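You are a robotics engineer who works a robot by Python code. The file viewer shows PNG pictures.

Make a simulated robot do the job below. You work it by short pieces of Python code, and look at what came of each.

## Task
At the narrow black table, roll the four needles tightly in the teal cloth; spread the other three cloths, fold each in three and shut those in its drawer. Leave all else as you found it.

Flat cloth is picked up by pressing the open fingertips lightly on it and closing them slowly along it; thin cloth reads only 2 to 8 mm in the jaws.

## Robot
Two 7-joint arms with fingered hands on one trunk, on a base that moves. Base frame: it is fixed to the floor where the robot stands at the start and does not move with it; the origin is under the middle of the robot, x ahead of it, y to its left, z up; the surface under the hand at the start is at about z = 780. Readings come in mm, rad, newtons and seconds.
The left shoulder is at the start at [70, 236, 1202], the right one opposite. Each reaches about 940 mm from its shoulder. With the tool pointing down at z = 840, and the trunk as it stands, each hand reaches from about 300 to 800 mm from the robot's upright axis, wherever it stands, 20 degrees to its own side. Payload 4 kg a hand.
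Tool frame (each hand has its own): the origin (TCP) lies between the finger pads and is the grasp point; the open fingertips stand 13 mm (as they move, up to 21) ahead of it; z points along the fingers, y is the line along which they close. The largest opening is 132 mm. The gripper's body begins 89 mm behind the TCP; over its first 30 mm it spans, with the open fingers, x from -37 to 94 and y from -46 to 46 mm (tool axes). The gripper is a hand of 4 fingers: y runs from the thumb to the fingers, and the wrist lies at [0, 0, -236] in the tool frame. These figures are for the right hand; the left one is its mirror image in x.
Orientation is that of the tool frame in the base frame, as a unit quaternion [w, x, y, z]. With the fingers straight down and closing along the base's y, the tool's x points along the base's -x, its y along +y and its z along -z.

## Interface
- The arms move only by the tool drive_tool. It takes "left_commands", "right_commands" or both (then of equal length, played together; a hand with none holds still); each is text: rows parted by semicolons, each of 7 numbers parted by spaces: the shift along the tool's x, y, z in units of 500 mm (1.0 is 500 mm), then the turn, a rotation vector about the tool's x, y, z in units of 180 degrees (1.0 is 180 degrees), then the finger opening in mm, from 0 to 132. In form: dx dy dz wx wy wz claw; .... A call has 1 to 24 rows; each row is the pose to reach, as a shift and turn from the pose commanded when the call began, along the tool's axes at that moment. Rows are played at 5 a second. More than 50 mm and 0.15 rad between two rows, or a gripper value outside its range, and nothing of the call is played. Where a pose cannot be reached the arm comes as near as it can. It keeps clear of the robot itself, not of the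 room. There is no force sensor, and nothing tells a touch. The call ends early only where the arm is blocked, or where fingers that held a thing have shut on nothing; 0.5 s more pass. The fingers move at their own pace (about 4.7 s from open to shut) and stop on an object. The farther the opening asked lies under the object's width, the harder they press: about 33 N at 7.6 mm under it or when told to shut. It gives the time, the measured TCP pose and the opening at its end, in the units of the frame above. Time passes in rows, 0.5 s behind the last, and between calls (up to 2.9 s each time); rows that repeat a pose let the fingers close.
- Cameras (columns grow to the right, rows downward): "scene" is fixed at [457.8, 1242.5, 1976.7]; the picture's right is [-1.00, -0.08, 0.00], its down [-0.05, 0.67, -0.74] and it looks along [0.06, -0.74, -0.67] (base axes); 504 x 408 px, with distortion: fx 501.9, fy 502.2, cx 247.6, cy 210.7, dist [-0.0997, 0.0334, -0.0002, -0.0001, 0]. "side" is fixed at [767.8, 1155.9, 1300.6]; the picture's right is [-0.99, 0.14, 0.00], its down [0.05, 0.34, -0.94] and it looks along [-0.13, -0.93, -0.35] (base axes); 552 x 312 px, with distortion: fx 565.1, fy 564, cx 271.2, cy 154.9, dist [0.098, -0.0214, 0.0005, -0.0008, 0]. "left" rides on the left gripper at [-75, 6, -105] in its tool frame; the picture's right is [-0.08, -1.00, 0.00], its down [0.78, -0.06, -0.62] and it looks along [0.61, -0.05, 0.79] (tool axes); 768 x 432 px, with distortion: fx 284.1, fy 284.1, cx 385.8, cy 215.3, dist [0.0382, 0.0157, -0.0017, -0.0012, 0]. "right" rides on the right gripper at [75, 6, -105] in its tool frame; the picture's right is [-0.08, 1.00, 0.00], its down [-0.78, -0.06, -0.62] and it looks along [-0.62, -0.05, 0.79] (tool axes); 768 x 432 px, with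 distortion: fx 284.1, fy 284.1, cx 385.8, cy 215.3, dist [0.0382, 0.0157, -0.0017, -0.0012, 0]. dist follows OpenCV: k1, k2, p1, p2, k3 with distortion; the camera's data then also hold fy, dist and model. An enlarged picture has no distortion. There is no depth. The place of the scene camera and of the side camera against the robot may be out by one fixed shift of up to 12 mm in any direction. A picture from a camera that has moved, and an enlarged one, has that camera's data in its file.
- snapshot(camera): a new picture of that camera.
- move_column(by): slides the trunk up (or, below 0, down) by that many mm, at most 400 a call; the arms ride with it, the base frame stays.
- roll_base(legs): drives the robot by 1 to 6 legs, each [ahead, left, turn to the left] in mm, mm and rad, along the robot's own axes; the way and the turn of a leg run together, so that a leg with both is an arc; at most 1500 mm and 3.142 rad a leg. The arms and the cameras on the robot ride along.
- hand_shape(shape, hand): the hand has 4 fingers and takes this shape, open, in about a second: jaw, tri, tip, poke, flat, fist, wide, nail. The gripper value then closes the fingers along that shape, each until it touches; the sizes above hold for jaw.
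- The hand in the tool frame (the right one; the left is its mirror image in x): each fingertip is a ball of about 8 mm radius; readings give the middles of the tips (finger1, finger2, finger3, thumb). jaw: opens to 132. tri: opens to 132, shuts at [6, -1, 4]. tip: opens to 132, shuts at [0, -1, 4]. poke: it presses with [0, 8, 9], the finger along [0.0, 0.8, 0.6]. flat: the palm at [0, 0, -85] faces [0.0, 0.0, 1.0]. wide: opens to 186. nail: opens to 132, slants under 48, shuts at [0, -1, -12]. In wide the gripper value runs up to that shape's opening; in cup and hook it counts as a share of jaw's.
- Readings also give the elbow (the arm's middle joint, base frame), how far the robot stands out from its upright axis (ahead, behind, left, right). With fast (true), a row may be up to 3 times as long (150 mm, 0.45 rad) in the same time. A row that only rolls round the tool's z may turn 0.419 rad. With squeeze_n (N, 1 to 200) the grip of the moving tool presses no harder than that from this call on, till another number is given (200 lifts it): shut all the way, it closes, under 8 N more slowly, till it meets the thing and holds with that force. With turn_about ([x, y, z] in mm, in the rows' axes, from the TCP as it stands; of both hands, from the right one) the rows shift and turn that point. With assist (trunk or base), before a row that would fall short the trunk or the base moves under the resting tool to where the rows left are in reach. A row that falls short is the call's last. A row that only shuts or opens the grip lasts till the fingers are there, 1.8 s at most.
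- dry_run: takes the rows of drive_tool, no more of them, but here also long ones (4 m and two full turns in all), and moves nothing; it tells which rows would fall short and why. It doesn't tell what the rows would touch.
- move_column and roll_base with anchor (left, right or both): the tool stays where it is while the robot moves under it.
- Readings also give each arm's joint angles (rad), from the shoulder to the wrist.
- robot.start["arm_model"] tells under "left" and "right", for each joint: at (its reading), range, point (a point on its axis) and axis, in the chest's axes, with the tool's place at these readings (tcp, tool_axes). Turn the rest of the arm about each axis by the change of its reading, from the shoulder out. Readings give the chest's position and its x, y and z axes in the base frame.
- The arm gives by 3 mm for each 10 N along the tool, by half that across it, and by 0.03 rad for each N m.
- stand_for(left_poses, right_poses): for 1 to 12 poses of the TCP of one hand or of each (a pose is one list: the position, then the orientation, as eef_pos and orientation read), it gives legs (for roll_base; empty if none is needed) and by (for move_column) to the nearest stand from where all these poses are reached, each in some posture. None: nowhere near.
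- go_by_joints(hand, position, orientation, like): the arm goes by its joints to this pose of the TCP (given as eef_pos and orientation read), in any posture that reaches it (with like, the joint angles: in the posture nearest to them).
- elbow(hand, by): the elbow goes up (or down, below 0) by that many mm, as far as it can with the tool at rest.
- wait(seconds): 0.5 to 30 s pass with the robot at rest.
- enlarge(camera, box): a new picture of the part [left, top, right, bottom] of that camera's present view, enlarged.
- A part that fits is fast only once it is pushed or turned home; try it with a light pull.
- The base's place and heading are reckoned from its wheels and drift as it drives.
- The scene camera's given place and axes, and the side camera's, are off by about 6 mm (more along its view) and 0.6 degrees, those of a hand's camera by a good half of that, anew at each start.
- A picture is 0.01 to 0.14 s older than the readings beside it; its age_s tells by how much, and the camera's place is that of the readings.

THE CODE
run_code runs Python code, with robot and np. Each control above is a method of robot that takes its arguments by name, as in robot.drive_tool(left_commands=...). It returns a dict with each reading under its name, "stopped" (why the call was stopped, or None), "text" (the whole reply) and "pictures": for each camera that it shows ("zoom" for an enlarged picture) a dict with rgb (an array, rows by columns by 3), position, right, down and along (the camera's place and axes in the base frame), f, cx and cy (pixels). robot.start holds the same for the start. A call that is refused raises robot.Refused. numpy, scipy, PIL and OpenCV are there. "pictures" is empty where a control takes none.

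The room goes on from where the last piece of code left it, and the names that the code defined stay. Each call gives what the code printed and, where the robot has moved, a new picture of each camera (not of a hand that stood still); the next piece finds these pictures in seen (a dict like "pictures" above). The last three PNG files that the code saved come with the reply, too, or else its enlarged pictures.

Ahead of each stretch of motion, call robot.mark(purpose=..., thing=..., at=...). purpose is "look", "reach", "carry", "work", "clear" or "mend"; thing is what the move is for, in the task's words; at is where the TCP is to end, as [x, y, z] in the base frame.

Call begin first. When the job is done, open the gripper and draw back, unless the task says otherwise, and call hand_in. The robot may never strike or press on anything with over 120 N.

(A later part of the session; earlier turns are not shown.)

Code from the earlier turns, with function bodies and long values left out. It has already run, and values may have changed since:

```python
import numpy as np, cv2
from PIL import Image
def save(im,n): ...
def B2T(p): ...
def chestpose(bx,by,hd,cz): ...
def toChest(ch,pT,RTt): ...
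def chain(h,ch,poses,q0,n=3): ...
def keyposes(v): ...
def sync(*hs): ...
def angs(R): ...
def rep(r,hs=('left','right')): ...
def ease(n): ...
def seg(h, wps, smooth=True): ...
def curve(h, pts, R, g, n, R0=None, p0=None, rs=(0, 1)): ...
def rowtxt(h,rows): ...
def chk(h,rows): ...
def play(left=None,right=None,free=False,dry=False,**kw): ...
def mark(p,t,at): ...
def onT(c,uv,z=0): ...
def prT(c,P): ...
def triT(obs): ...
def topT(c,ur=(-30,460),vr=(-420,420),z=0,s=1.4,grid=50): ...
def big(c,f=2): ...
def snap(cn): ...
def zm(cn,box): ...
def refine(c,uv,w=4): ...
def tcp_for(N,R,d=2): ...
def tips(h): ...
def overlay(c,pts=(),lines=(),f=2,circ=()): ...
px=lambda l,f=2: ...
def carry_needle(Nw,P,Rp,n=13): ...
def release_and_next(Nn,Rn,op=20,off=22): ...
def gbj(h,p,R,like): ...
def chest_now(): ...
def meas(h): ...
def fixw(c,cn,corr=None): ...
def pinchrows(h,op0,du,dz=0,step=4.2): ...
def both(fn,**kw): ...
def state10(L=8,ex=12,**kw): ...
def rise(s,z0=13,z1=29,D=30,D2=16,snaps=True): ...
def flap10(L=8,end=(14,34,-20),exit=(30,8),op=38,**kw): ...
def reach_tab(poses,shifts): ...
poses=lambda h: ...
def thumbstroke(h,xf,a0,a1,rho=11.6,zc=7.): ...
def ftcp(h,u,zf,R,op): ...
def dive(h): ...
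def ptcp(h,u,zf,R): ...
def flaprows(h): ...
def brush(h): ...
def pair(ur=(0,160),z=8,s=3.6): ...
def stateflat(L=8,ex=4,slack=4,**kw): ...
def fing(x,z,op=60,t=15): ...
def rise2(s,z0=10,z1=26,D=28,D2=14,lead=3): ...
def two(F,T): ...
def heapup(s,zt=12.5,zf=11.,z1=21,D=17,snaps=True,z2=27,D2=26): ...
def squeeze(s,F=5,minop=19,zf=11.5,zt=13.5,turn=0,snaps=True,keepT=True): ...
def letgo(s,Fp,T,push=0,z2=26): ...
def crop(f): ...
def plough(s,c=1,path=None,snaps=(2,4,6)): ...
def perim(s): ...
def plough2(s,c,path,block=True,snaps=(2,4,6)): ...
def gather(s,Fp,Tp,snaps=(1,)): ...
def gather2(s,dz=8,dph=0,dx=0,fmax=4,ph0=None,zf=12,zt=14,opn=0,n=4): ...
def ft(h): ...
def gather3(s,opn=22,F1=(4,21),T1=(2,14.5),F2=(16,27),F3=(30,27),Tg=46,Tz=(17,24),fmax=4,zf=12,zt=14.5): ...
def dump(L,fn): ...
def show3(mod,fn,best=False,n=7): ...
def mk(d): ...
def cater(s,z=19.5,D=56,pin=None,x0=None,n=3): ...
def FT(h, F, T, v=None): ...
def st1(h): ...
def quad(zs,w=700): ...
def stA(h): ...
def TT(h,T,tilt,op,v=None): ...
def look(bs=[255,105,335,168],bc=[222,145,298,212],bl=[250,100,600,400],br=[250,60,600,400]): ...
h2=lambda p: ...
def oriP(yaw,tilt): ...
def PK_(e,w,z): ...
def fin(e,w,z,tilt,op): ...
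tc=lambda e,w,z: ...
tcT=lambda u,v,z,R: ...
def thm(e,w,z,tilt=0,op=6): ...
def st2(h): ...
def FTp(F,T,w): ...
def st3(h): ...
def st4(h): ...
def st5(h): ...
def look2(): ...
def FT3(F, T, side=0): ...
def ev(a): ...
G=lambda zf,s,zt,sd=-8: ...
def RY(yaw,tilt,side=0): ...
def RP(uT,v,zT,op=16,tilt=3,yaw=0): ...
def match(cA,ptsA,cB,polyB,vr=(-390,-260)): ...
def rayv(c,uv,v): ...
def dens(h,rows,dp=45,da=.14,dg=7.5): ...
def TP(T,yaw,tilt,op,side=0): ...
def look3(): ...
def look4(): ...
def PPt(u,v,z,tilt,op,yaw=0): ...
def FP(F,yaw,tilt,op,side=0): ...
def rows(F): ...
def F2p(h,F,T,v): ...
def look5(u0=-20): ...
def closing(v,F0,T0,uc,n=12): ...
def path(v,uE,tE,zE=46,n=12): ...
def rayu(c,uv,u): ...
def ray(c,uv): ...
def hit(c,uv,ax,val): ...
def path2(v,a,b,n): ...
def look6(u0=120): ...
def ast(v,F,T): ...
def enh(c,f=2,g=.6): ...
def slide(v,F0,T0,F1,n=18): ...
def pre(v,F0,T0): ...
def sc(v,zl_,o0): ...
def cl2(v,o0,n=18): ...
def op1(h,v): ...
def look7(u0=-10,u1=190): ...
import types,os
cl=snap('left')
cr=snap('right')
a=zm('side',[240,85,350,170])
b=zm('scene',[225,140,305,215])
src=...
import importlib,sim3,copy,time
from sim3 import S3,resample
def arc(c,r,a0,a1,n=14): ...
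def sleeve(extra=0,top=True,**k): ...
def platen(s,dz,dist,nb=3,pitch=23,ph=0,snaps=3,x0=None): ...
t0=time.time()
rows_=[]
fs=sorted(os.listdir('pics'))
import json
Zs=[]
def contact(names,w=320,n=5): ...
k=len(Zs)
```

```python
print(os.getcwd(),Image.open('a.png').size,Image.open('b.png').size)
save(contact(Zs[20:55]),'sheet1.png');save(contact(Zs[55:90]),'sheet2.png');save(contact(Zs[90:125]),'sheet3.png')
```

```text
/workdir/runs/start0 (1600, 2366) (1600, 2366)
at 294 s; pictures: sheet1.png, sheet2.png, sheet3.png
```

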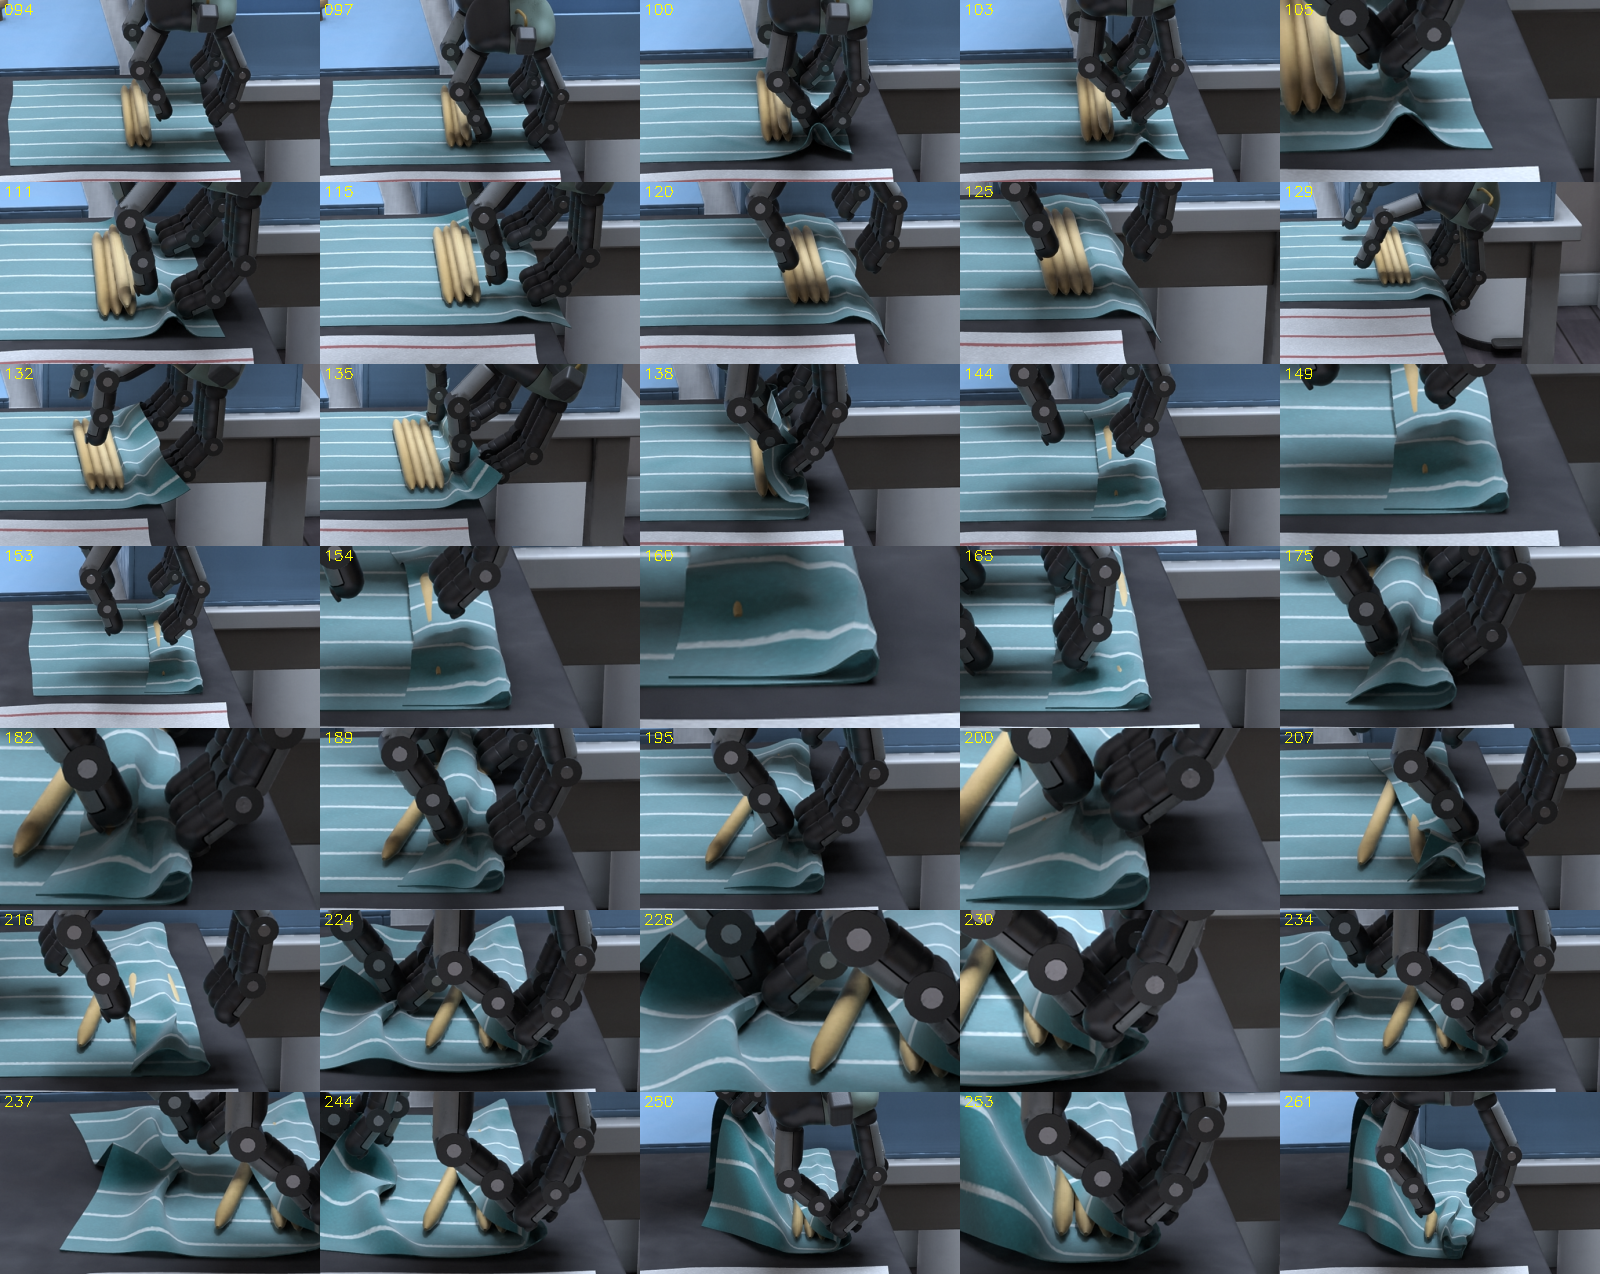

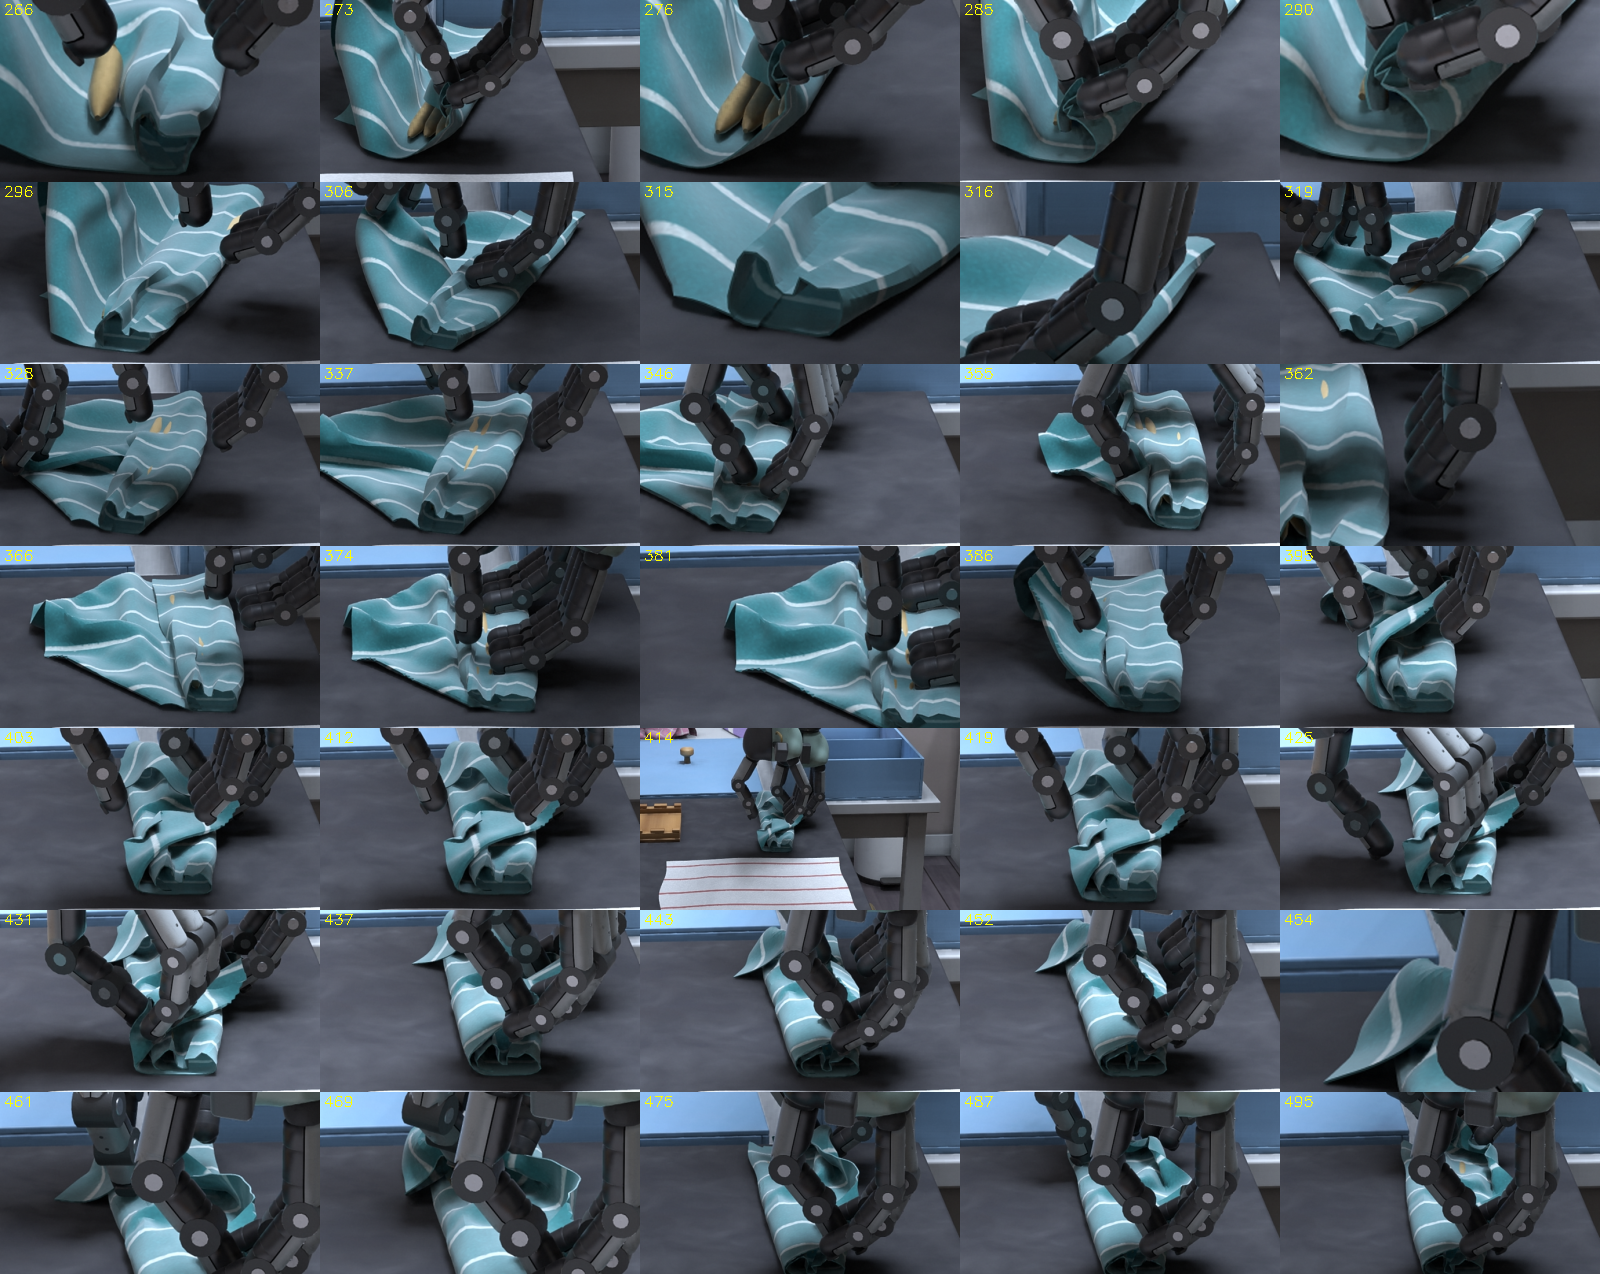

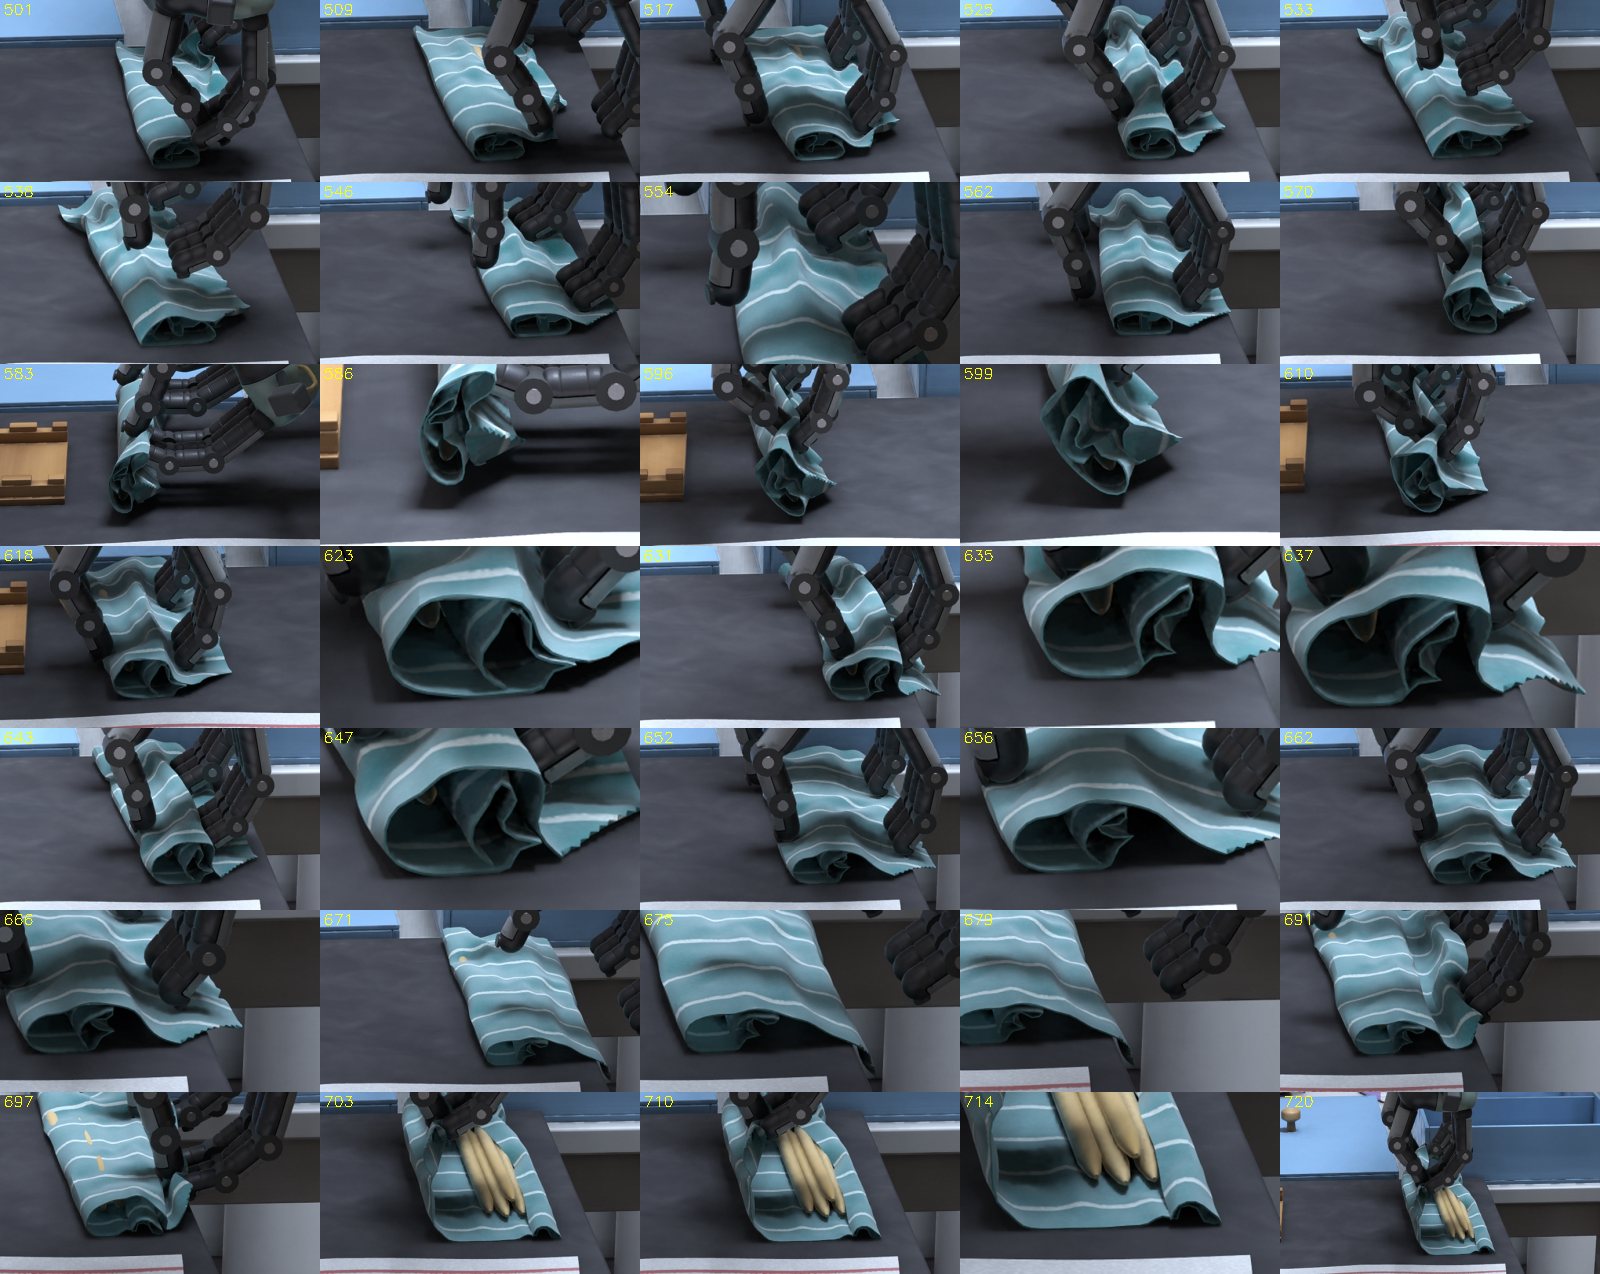

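```python
src=r'''
import os
os.environ['OMP_NUM_THREADS']='1';os.environ['OPENBLAS_NUM_THREADS']='1'
import numpy as np,copy,pickle
from sim3 import S3,resample,sheet
def arc(c,r,a0,a1,n=14): a=np.radians(np.linspace(a0,a1,n));return np.c_[c[0]+r*np.cos(a),c[1]+r*np.sin(a)]
def par(rs):
    U=rs.uniform;return dict(L=U(9,15),t=U(1.5,2.6),mcc=U(.4,.9),mcn=U(.3,.8),mnn=U(.2,.6),mf=U(.8,1.3),mt=U(.2,.5),ky=U(.12,.3)),U(4,4.8)
LEN=240;L0=4.5
def build(P,nd,k,R,pre=0):
    X=resample(P,L0,LEN);s=S3(X,nd,**k);s.r=R;e=np.diff(X,axis=0);s.l0=np.hypot(*e.T).mean()
    if pre:
        an=np.unwrap(np.arctan2(e[:,1],e[:,0]));s.th0[:pre]=np.diff(an)[:pre]
    s.rest(60);return s
def needles(R,z,heap):
    d=2*R+.1
    return [(0,z),(d,z),(2*d,z),(d/2,z+d*.87)] if heap else [(i*d,z) for i in range(4)]
def sleeve(rs,kind='top',extra=None,fl=None,heap=None):
    k,R=par(rs);t=k['t'];r=R+t/2+.2;z=r+t/2;heap=rs.rand()<.5 if heap is None else heap
    nd=needles(R,z,heap);xe=max(n[0] for n in nd);H=max(n[1] for n in nd)+r;ex=rs.uniform(0,6) if extra is None else extra;fl=rs.uniform(-8,3) if fl is None else fl;d=2*R
    inner=[(xe+fl,z+r+(3 if heap else 0)),(d,H+.2),(0,H+.2),*arc((0,z),r,150,270,8)]
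    if kind=='top':
        P=inner+[*arc((xe+ex,z+t/2+.2),r+t/2+.2,-90,50),(d+3,H+t+.6),(-1,H+t+.6),(-r-t-2,z+3),(-r-14,t/2),(-250,t/2)]
    elif kind=='bot':
        P=[(xe+r+3+max(fl+4,0)*2,1.6*t),(xe+r+1,z+1),(xe+2,z+r+(3 if heap else .3))]+inner[1:]+[(300,t/2)]
    elif kind=='U':
        x0=-R-2;P=[(x0,1.6*t+.2),(x0-2,7+t),(x0-8,8.5+t),(x0-13,6+t),(x0-20,t),(x0-14,t/2+.2),(x0-10,6.5),(x0-6,7),(x0-3,t/2),*arc((xe+ex,z+t/2+.2),r+t/2+.2,-90,50),(d+3,H+t),(-1,H+t),(x0-10,10+2*t),(x0-32,t/2),(-250,t/2)]
        return build(P,nd,k,R,pre=11)
    return build(P,nd,k,R)
def hand(F,T,add=0):
    F=np.array(F,float);T=np.array(T,float);d=T-F;D=np.hypot(*d);u=d/D;ps=np.degrees(np.arctan2(u[1],u[0]));op=D-18+add
    F=F-u*add/2;T=T+u*add/2
    return {'F':np.r_[F,-(52-.17*op)-ps,-1],'T':np.r_[T,(38-.17*op)-ps,1]}
def low(h,z):
    dz=max(0,*[z-min(p[1]-r for p,q,r in S3.caps(None,v)) for v in h.values()])
    return {k:v+[0,dz,0,0] for k,v in h.items()}
def drive(s,A,B,fmax,st=.7,zmin=.3):
    A=np.array(A,float);B=np.array(B,float);n=int(max(6,np.abs(B-A).max()/st))
    for i in range(1,n+1):
        q=A+(B-A)*i/n;f=min(s.F.get('F',0),s.F.get('T',0));D=np.hypot(*(q[2:]-q[:2]))
        s.D=max(D,18.5,s.D-np.clip((fmax-f)*.15,-.4,1.4))
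        s.step(low(hand(q[:2],q[2:],s.D-D),zmin))
def stroke(s,K,fmax=4,snap=False,off=(0,0)):
    # K rows: Fx,Fz,Tx,Tz relative to the pack's front edge
    a,b,h=s.box();K=np.array(K,float)+[b+off[0],off[1],b+off[0],off[1]];K[0,0]+=a-b+40;s.Fm=0
    s.D=np.hypot(*(K[0,2:]-K[0,:2]));top=K[0]+[0,14,0,14];s.h=hand(top[:2],top[2:]);drive(s,top,K[0],fmax,1.2)
    Fm=0
    for A,B in zip(K[:-1],K[1:]):
        drive(s,A,B,fmax);Fm=max(Fm,s.Fm)
        if snap:s.snap()
    drive(s,K[-1],K[-1]+[0,16,5,16],fmax,1.2);s.drop();s.rest(20)
    if snap:s.snap('free')
    return Fm
'''
open('st3.py','w').write(src)
import st3;importlib.reload(st3)
K=[(-52,11.5,11,12.5),(-33,11.5,8,12.5),(-28,24,8,12.5),(-14,31,9,12.5),(8,29,34,12.5),(28,24,50,14)]
t0=time.time();rows_=[]
for seed,kind in((0,'top'),(1,'top'),(2,'U'),(3,'U'),(4,'bot'),(5,'bot')):
    s=st3.sleeve(np.random.RandomState(seed),kind);s.snap(kind)
    st3.stroke(s,K,snap=True);rows_.append(s.frames)
save(sim3.sheet(rows_),'sim.png');print(time.time()-t0)
```

```text
5.111972093582153
at 294 s; pictures: sim.png
```

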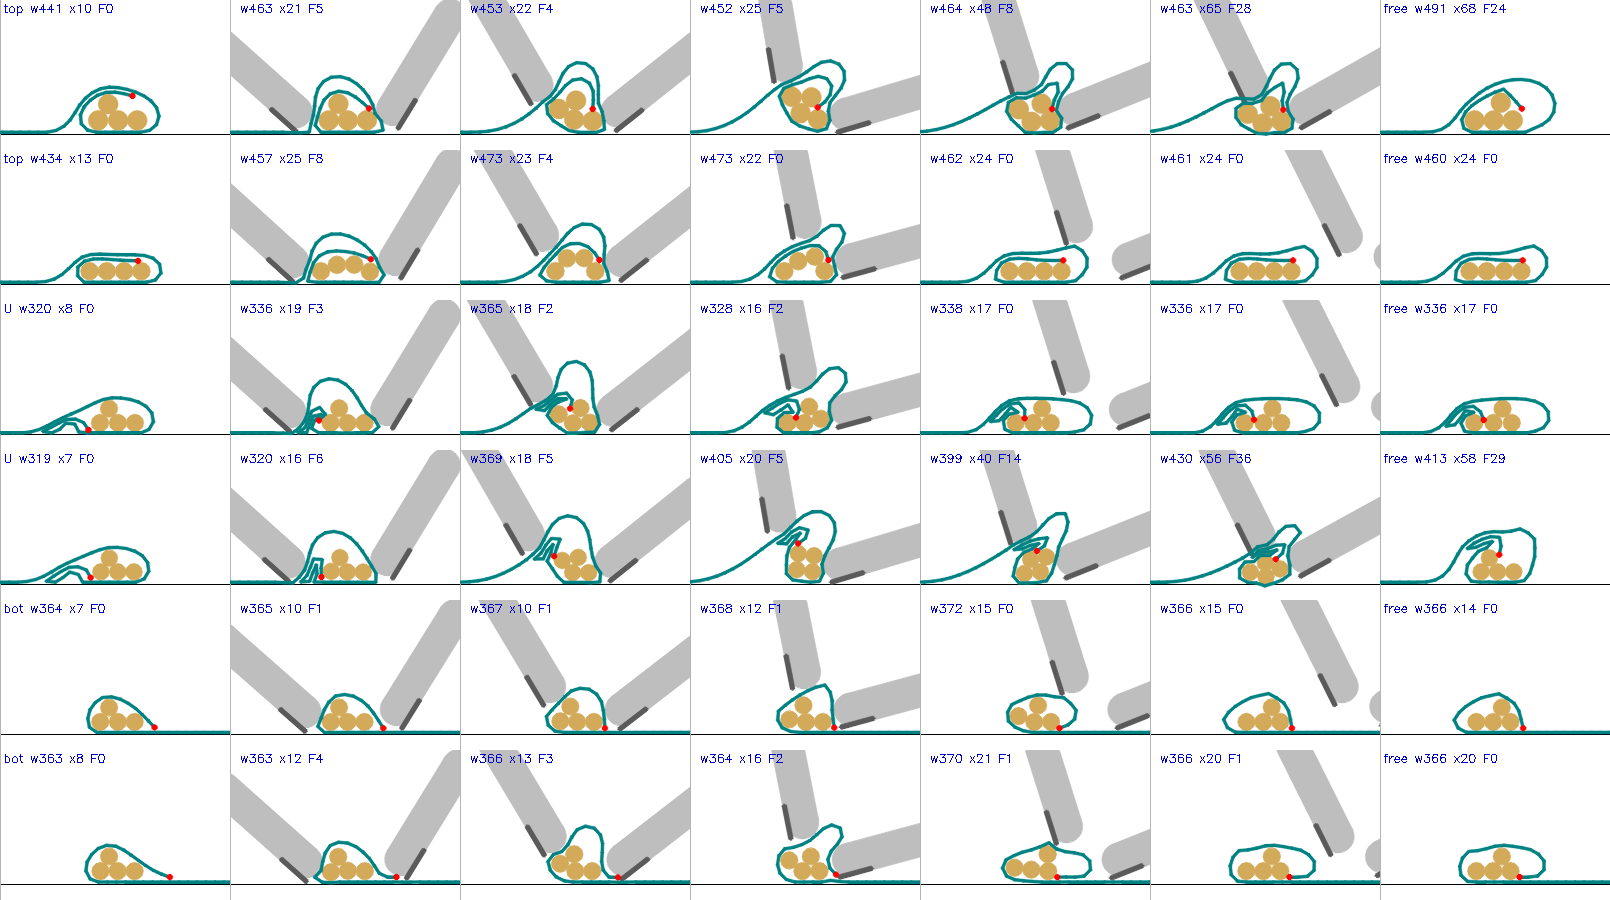

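```python
class S4(S3):
    def caps(s,h):
        if h[3]==9:
            p=np.array(h[:2]);a=np.radians(h[2]);return [(p,p+np.array([-np.cos(a),np.sin(a)])*70,8.)]
        return S3.caps(s,h)
def roll(s,dist,Fz=3,kind='balls',pin=False,snaps=5,ang=0):
    s.__class__=S4;a,b,hh=s.box();x=s.n[:,0].min()+(0 if kind=='balls' else 8);z=hh+9
    H=(lambda x,z:{f'b{i}':np.array((x-i*23,z,0,0.)) for i in range(3)}) if kind=='balls' else (lambda x,z:{'b':np.array((x,z,ang,9.))})
    P={s.N-1:s.x[-1].copy()} if pin else None
    s.h=H(x,z)
    for i in range(40):
        z-=np.clip((Fz-sum(s.F.values()))*.12,-.4,.5);s.step(H(x,z),P)
    n=int(dist/.7)
    for i in range(1,n+1):
        z-=np.clip((Fz-sum(s.F.values()))*.05,-.3,.15);z=max(z,17);s.step(H(x+dist*i/n,z),P)
        if i%(n//snaps)==0:s.snap()
    s.go(H(x+dist,z+14),st=1);s.drop();s.rest(25);s.snap('free')
t0=time.time();rows_=[]
for seed,kind,pl,pin in((0,'top','flat',0),(1,'top','flat',0),(2,'top','flat',0),(3,'top','flat',0),(0,'top','balls',0),(1,'top','balls',0),(2,'top','balls',0),(3,'top','balls',0)):
    s=st3.sleeve(np.random.RandomState(seed),kind);s.snap(pl+' %.2f'%s.mu['t'])
    roll(s,120,3,pl,pin);rows_.append(s.frames)
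save(sim3.sheet(rows_),'sim.png');print(time.time()-t0)
```

```text
8.604002237319946
at 294 s; pictures: sim.png
```

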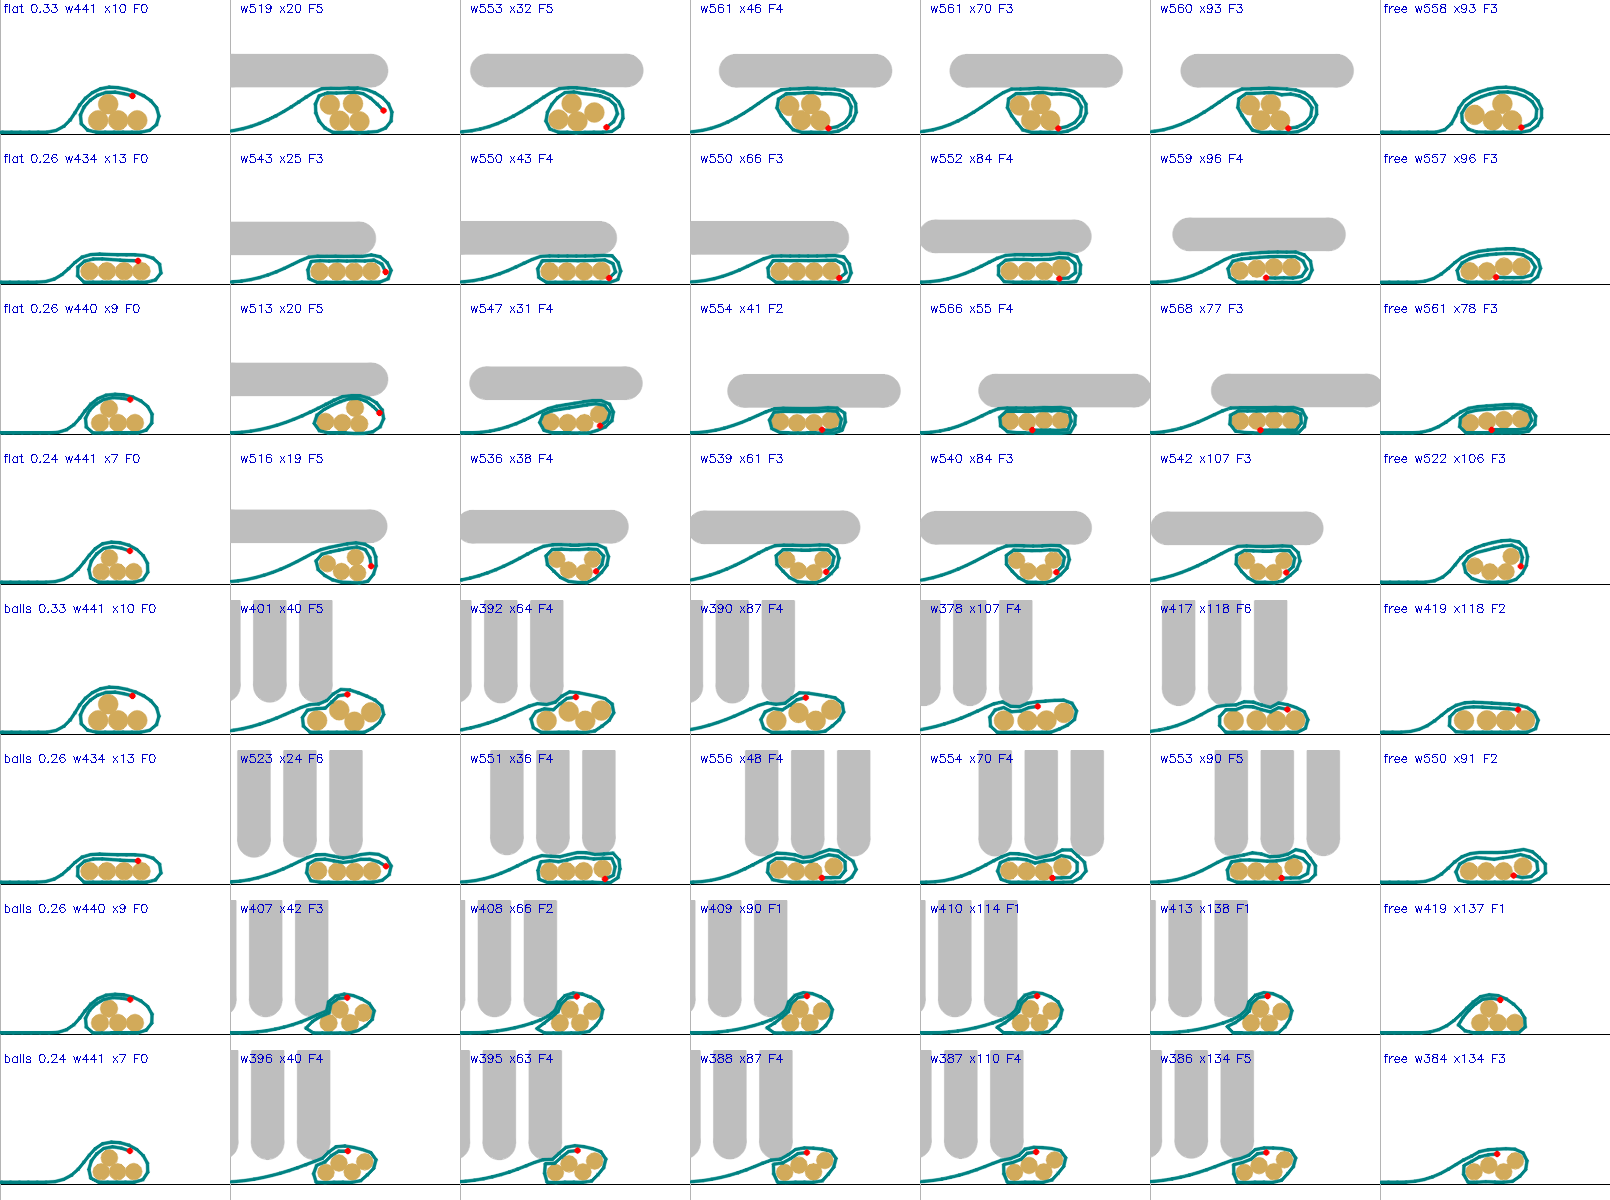

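```python
def carry(s,fmax=8,op=0,lift=55,zq=22,fw=30):
    a,b,h=s.box();c=(s.n[:,0].min()+s.n[:,0].max())/2;d=(18.5+op)/2
    K=[(a-9,25,b+10,26),(a-9,11.5,b+10,12.5),(c-22,11.5,c+22,12.5),(c-d,zq,c+d,zq),(c-d,zq,c+d,zq)]
    s.D=K[0][2]-K[0][0];s.h=st3.hand(K[0][:2],K[0][2:])
    for i,(A,B) in enumerate(zip(K[:-1],K[1:])):
        st3.drive(s,A,B,fmax,st=.7)
        if i in(1,3):s.snap()
    P=lambda x,z,t=0:(c+x-d*np.cos(np.radians(t)),z-d*np.sin(np.radians(t)),c+x+d*np.cos(np.radians(t)),z+d*np.sin(np.radians(t)))
    W=[K[-1],P(30,zq+lift+25),P(-40,zq+lift-10),P(-100,zq+15),P(-100+fw,20,-25)]
    for A,B in zip(W[:-1],W[1:]): st3.drive(s,A,B,fmax,st=1.0);s.snap(H=200) if 0 else s.snap()
    A=np.array(W[-1]);st3.drive(s,A,A+[-8,12,22,8],fmax);s.drop();s.rest(40);s.snap('free %.0f'%(s.box()[1]-s.box()[0]))
t0=time.time();rows_=[]
for seed,kind in((0,'top'),(1,'top'),(2,'top'),(3,'top'),(4,'U'),(5,'U'),(6,'U')):
    s=st3.sleeve(np.random.RandomState(seed),kind,fl=4,extra=3);carry(s);rows_.append(s.frames)
save(sim3.sheet(rows_),'sim.png');print(time.time()-t0)
```

```text
11.35029935836792
at 294 s; pictures: sim.png
```

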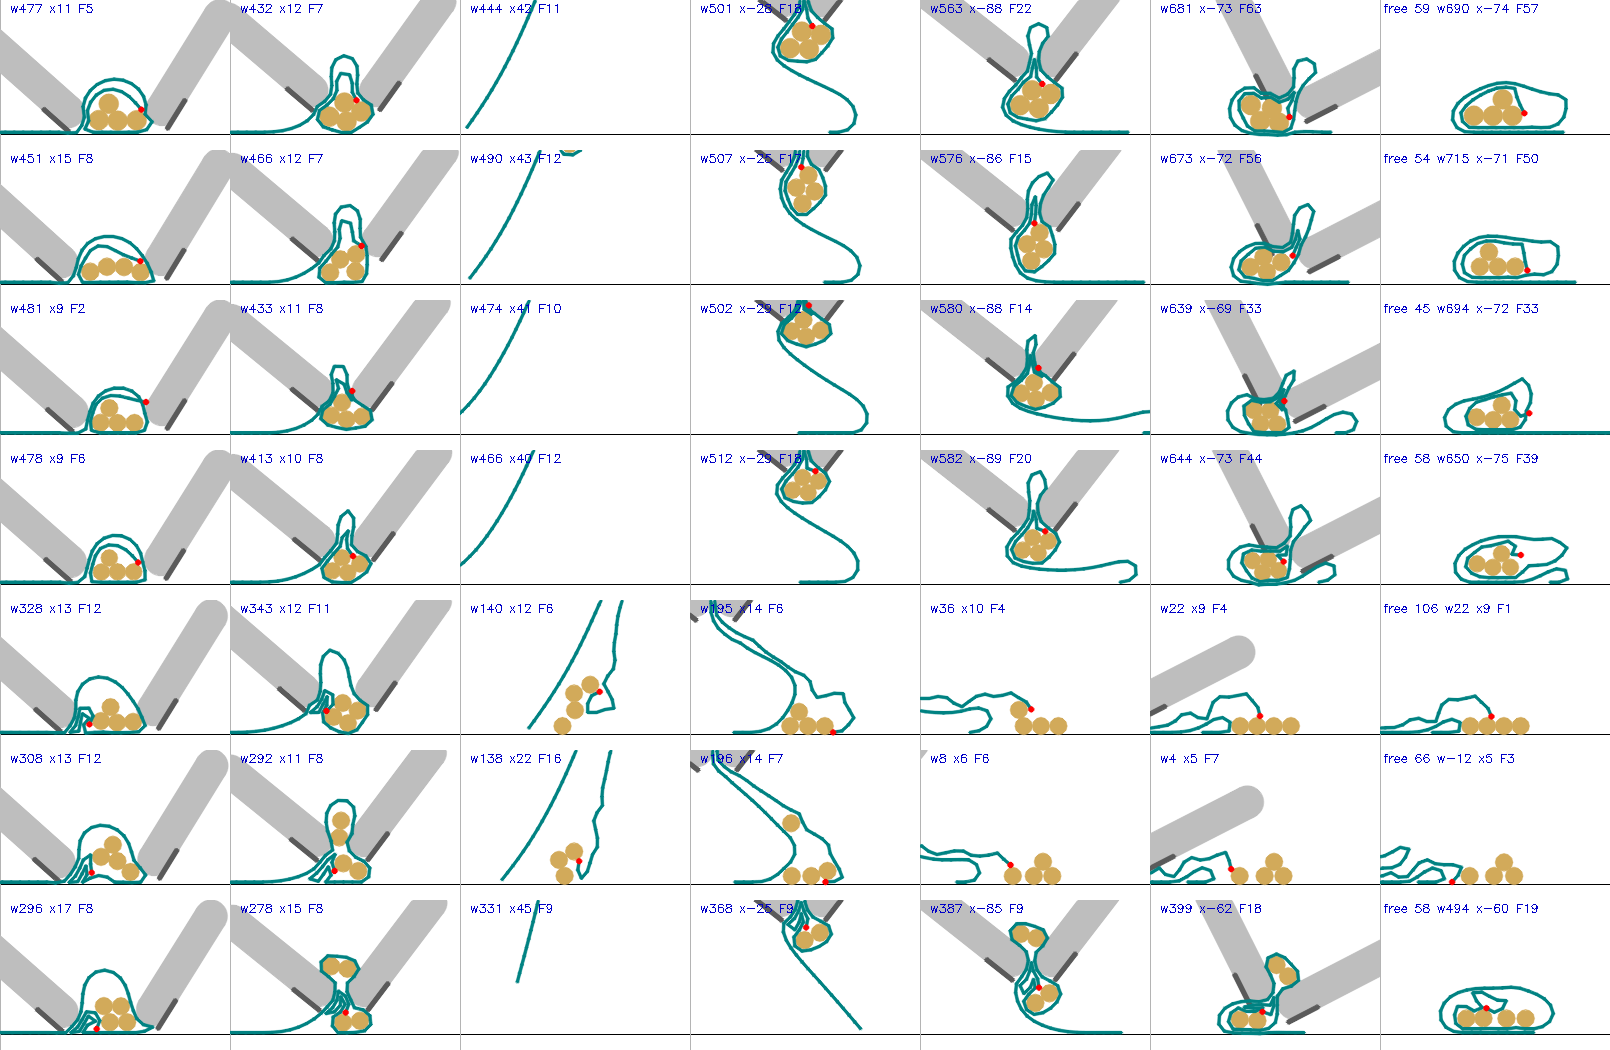

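```python
VL,VR=-172.,-310.
def layf(h):
    v=VL if h=='left' else VR;Rf=RY(0,-14)
    return curve(h,[tcT(135,v,58,RY(0,-2)),tcT(163,v,36,RY(0,-9)),tcT(176,v,19,Rf)],Rf,0,9)
r=play(left=layf('left'),right=layf('right'),dry=True)
mark('work','teal cloth',layf('left')[-1][0])
r=both(layf)
print(tips('left').round(1),tips('right').round(1))
def look8(u0=-10,u1=230):
    save(quad([zm('left',[130,0,560,385]),zm('right',[220,0,650,380]),zm('side',[228,120,335,172]),zm('scene',[212,155,300,215])]),'z.png')
    cl=snap('left');cr=snap('right')
    save(np.hstack([topT(cl,(u0,u1),(-330,-60),3,2.8,10),topT(cr,(u0,u1),(-410,-140),3,2.8,10)]),'pair.png')
look8()
```

```text
{'left': array([13.132,  0.037]), 'right': array([13.132,  0.037])} 9
every row is in reach
left fingertips at the last pose, as now bent (base frame): [[602.0, -180.0, 818.0], [592.0, -203.0, 817.0], [597.0, -226.0, 819.0], [609.0, -204.0, 817.0]]
right fingertips at the last pose, as now bent (base frame): [[561.0, -362.0, 825.0], [583.0, -341.0, 818.0], [593.0, -319.0, 820.0], [599.0, -342.0, 819.0]]
left t=296.8 [ 176.8 -171.6   24.3] {'tilt': -14.1, 'side': -0.3, 'yaw': 179.7} open 1.6 err [0.6 0.4 0.2] q [ 1.8   0.19 -2.21  1.44 -1.02  0.53 -0.08]
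right t=296.8 [ 176.6 -310.1   23.4] {'tilt': -13.6, 'side': 0.3, 'yaw': 179.9} open 6.5 err [ 0.4 -0.1 -0.7] q [ 1.71  0.07 -2.12  1.16 -1.28  0.52 -0.74]
[[ 174.1 -149.9   21.5]
 [ 165.1 -172.    21.3]
 [ 172.6 -195.    22.1]
 [ 182.9 -171.7   20.4]] [[ 145.5 -332.6   25.8]
 [ 164.6 -309.8   19.2]
 [ 173.5 -287.1   21.4]
 [ 181.9 -310.4   19.9]]
at 297 s; pictures: scene, right, left, side, z.png, pair.png
```

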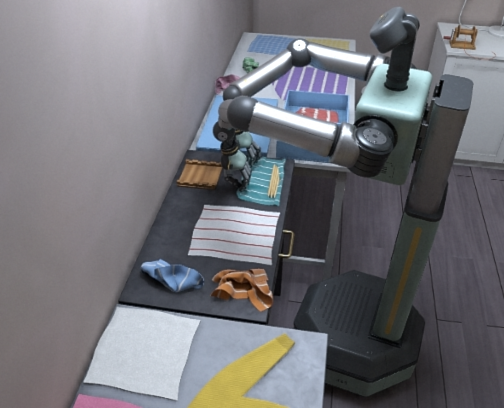

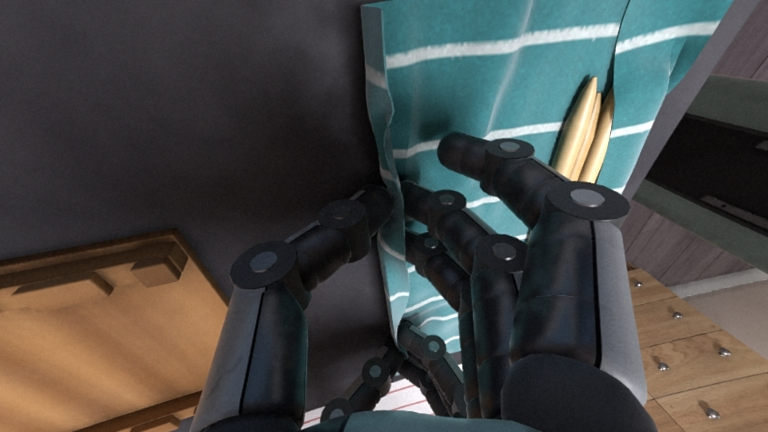

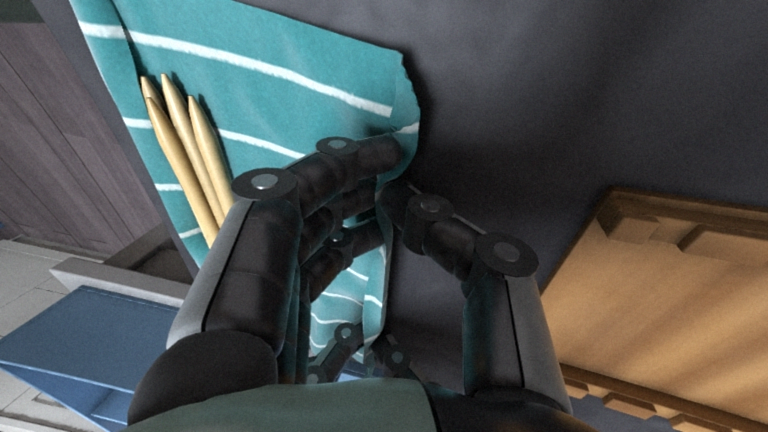

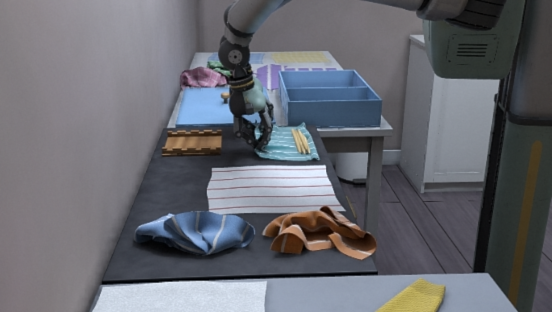

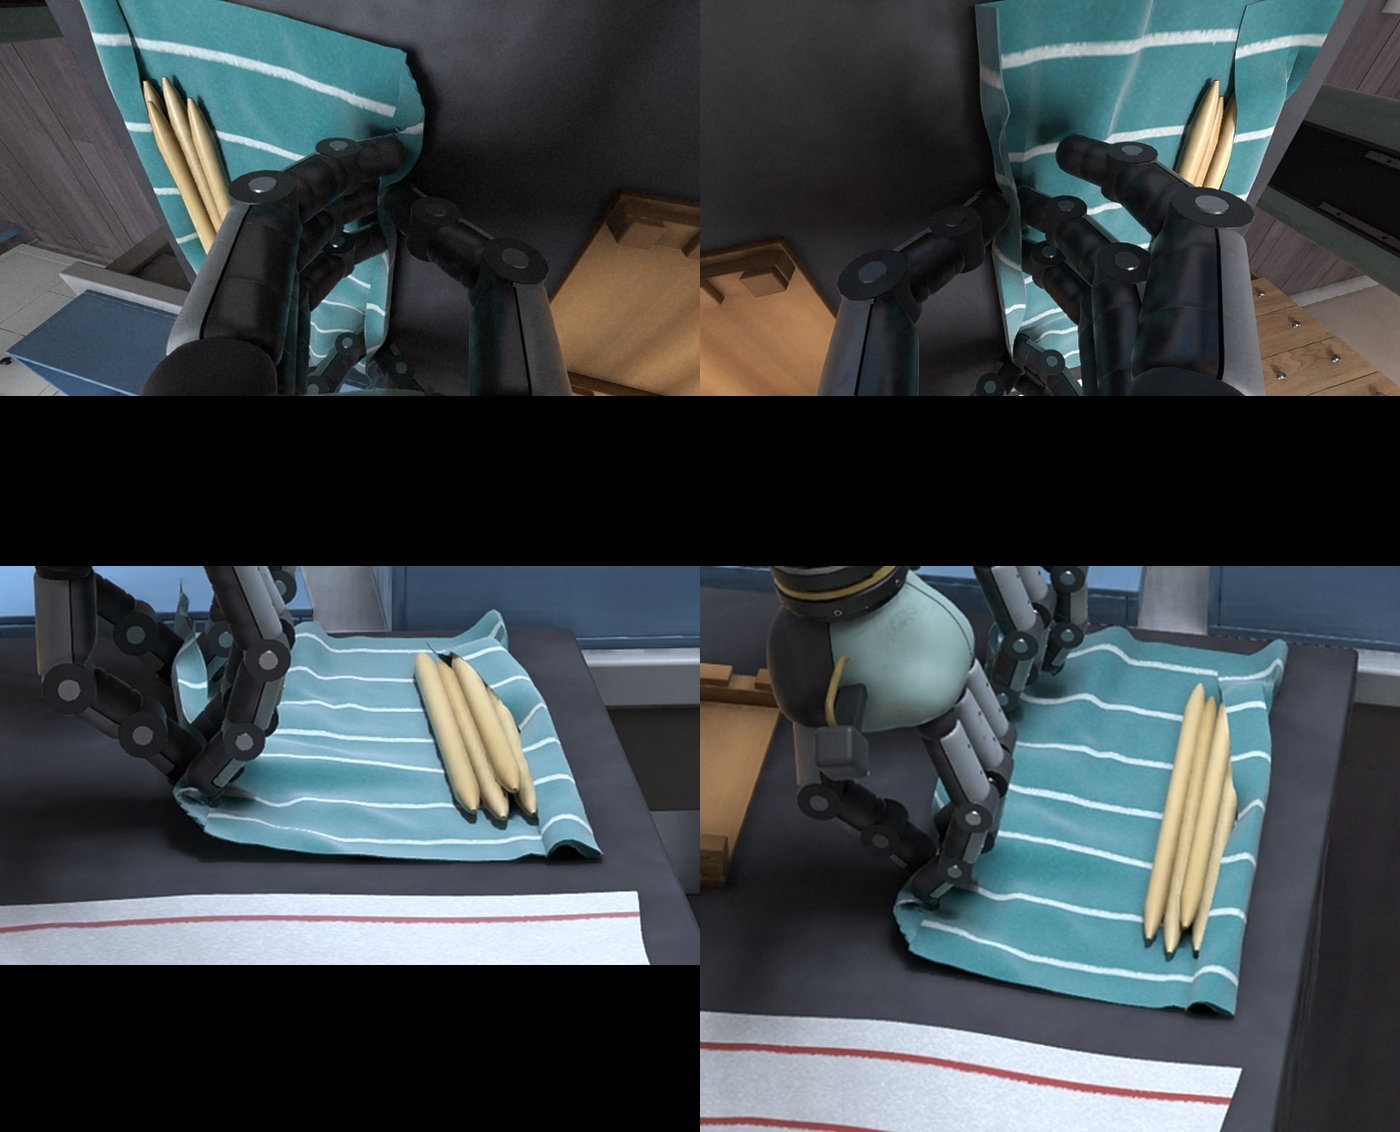

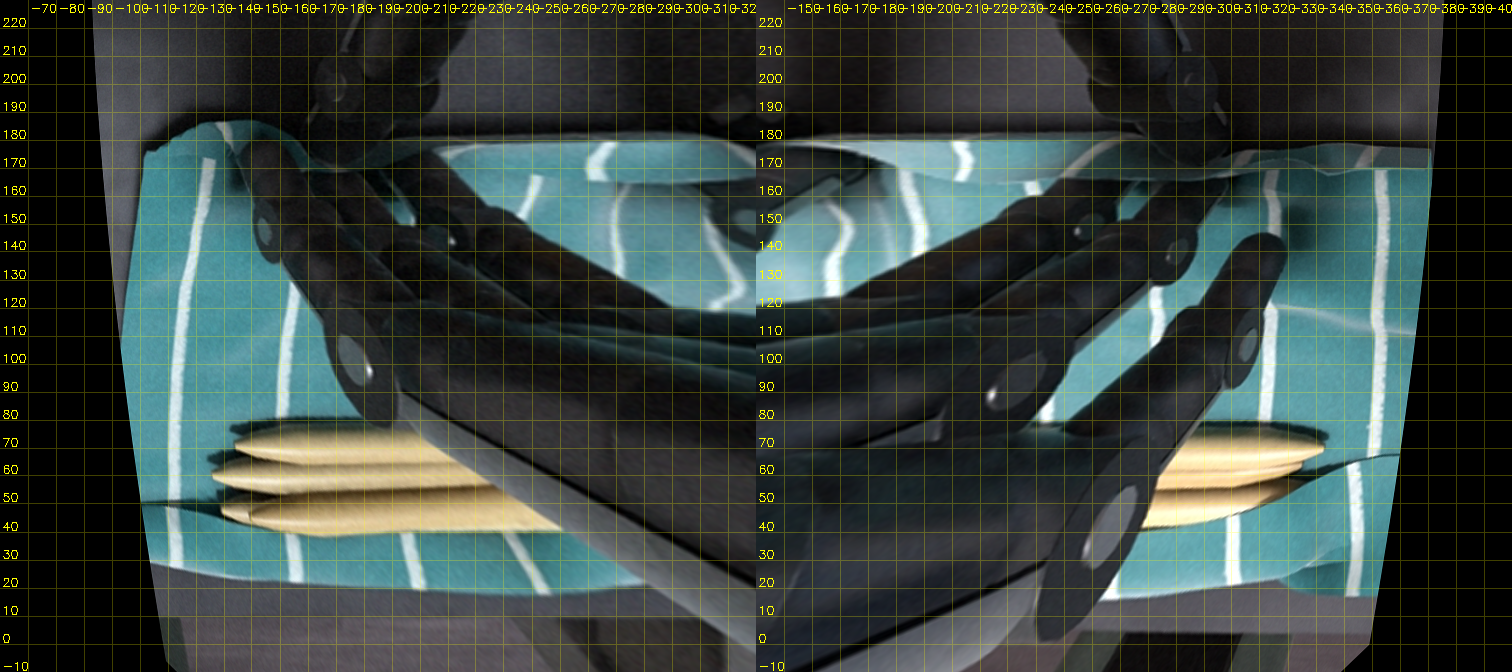

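```python
A=zm('side',[280,120,325,163]);B=zm('scene',[258,155,292,208]);Cl=zm('left',[60,0,300,280]);Cr=zm('right',[520,0,750,220])
save(np.hstack([enh(A,2,.8)]),'a.png');save(enh(B,2,.8),'b.png');save(np.vstack([enh(Cl,2,.8),enh(Cr,2,.8)]),'c.png')
print([x['rgb'].shape for x in(A,B,Cl,Cr)])
```

```text
[(315, 552, 3), (408, 504, 3), (435, 768, 3), (435, 768, 3)]
at 297 s; pictures: a.png, b.png, c.png
```

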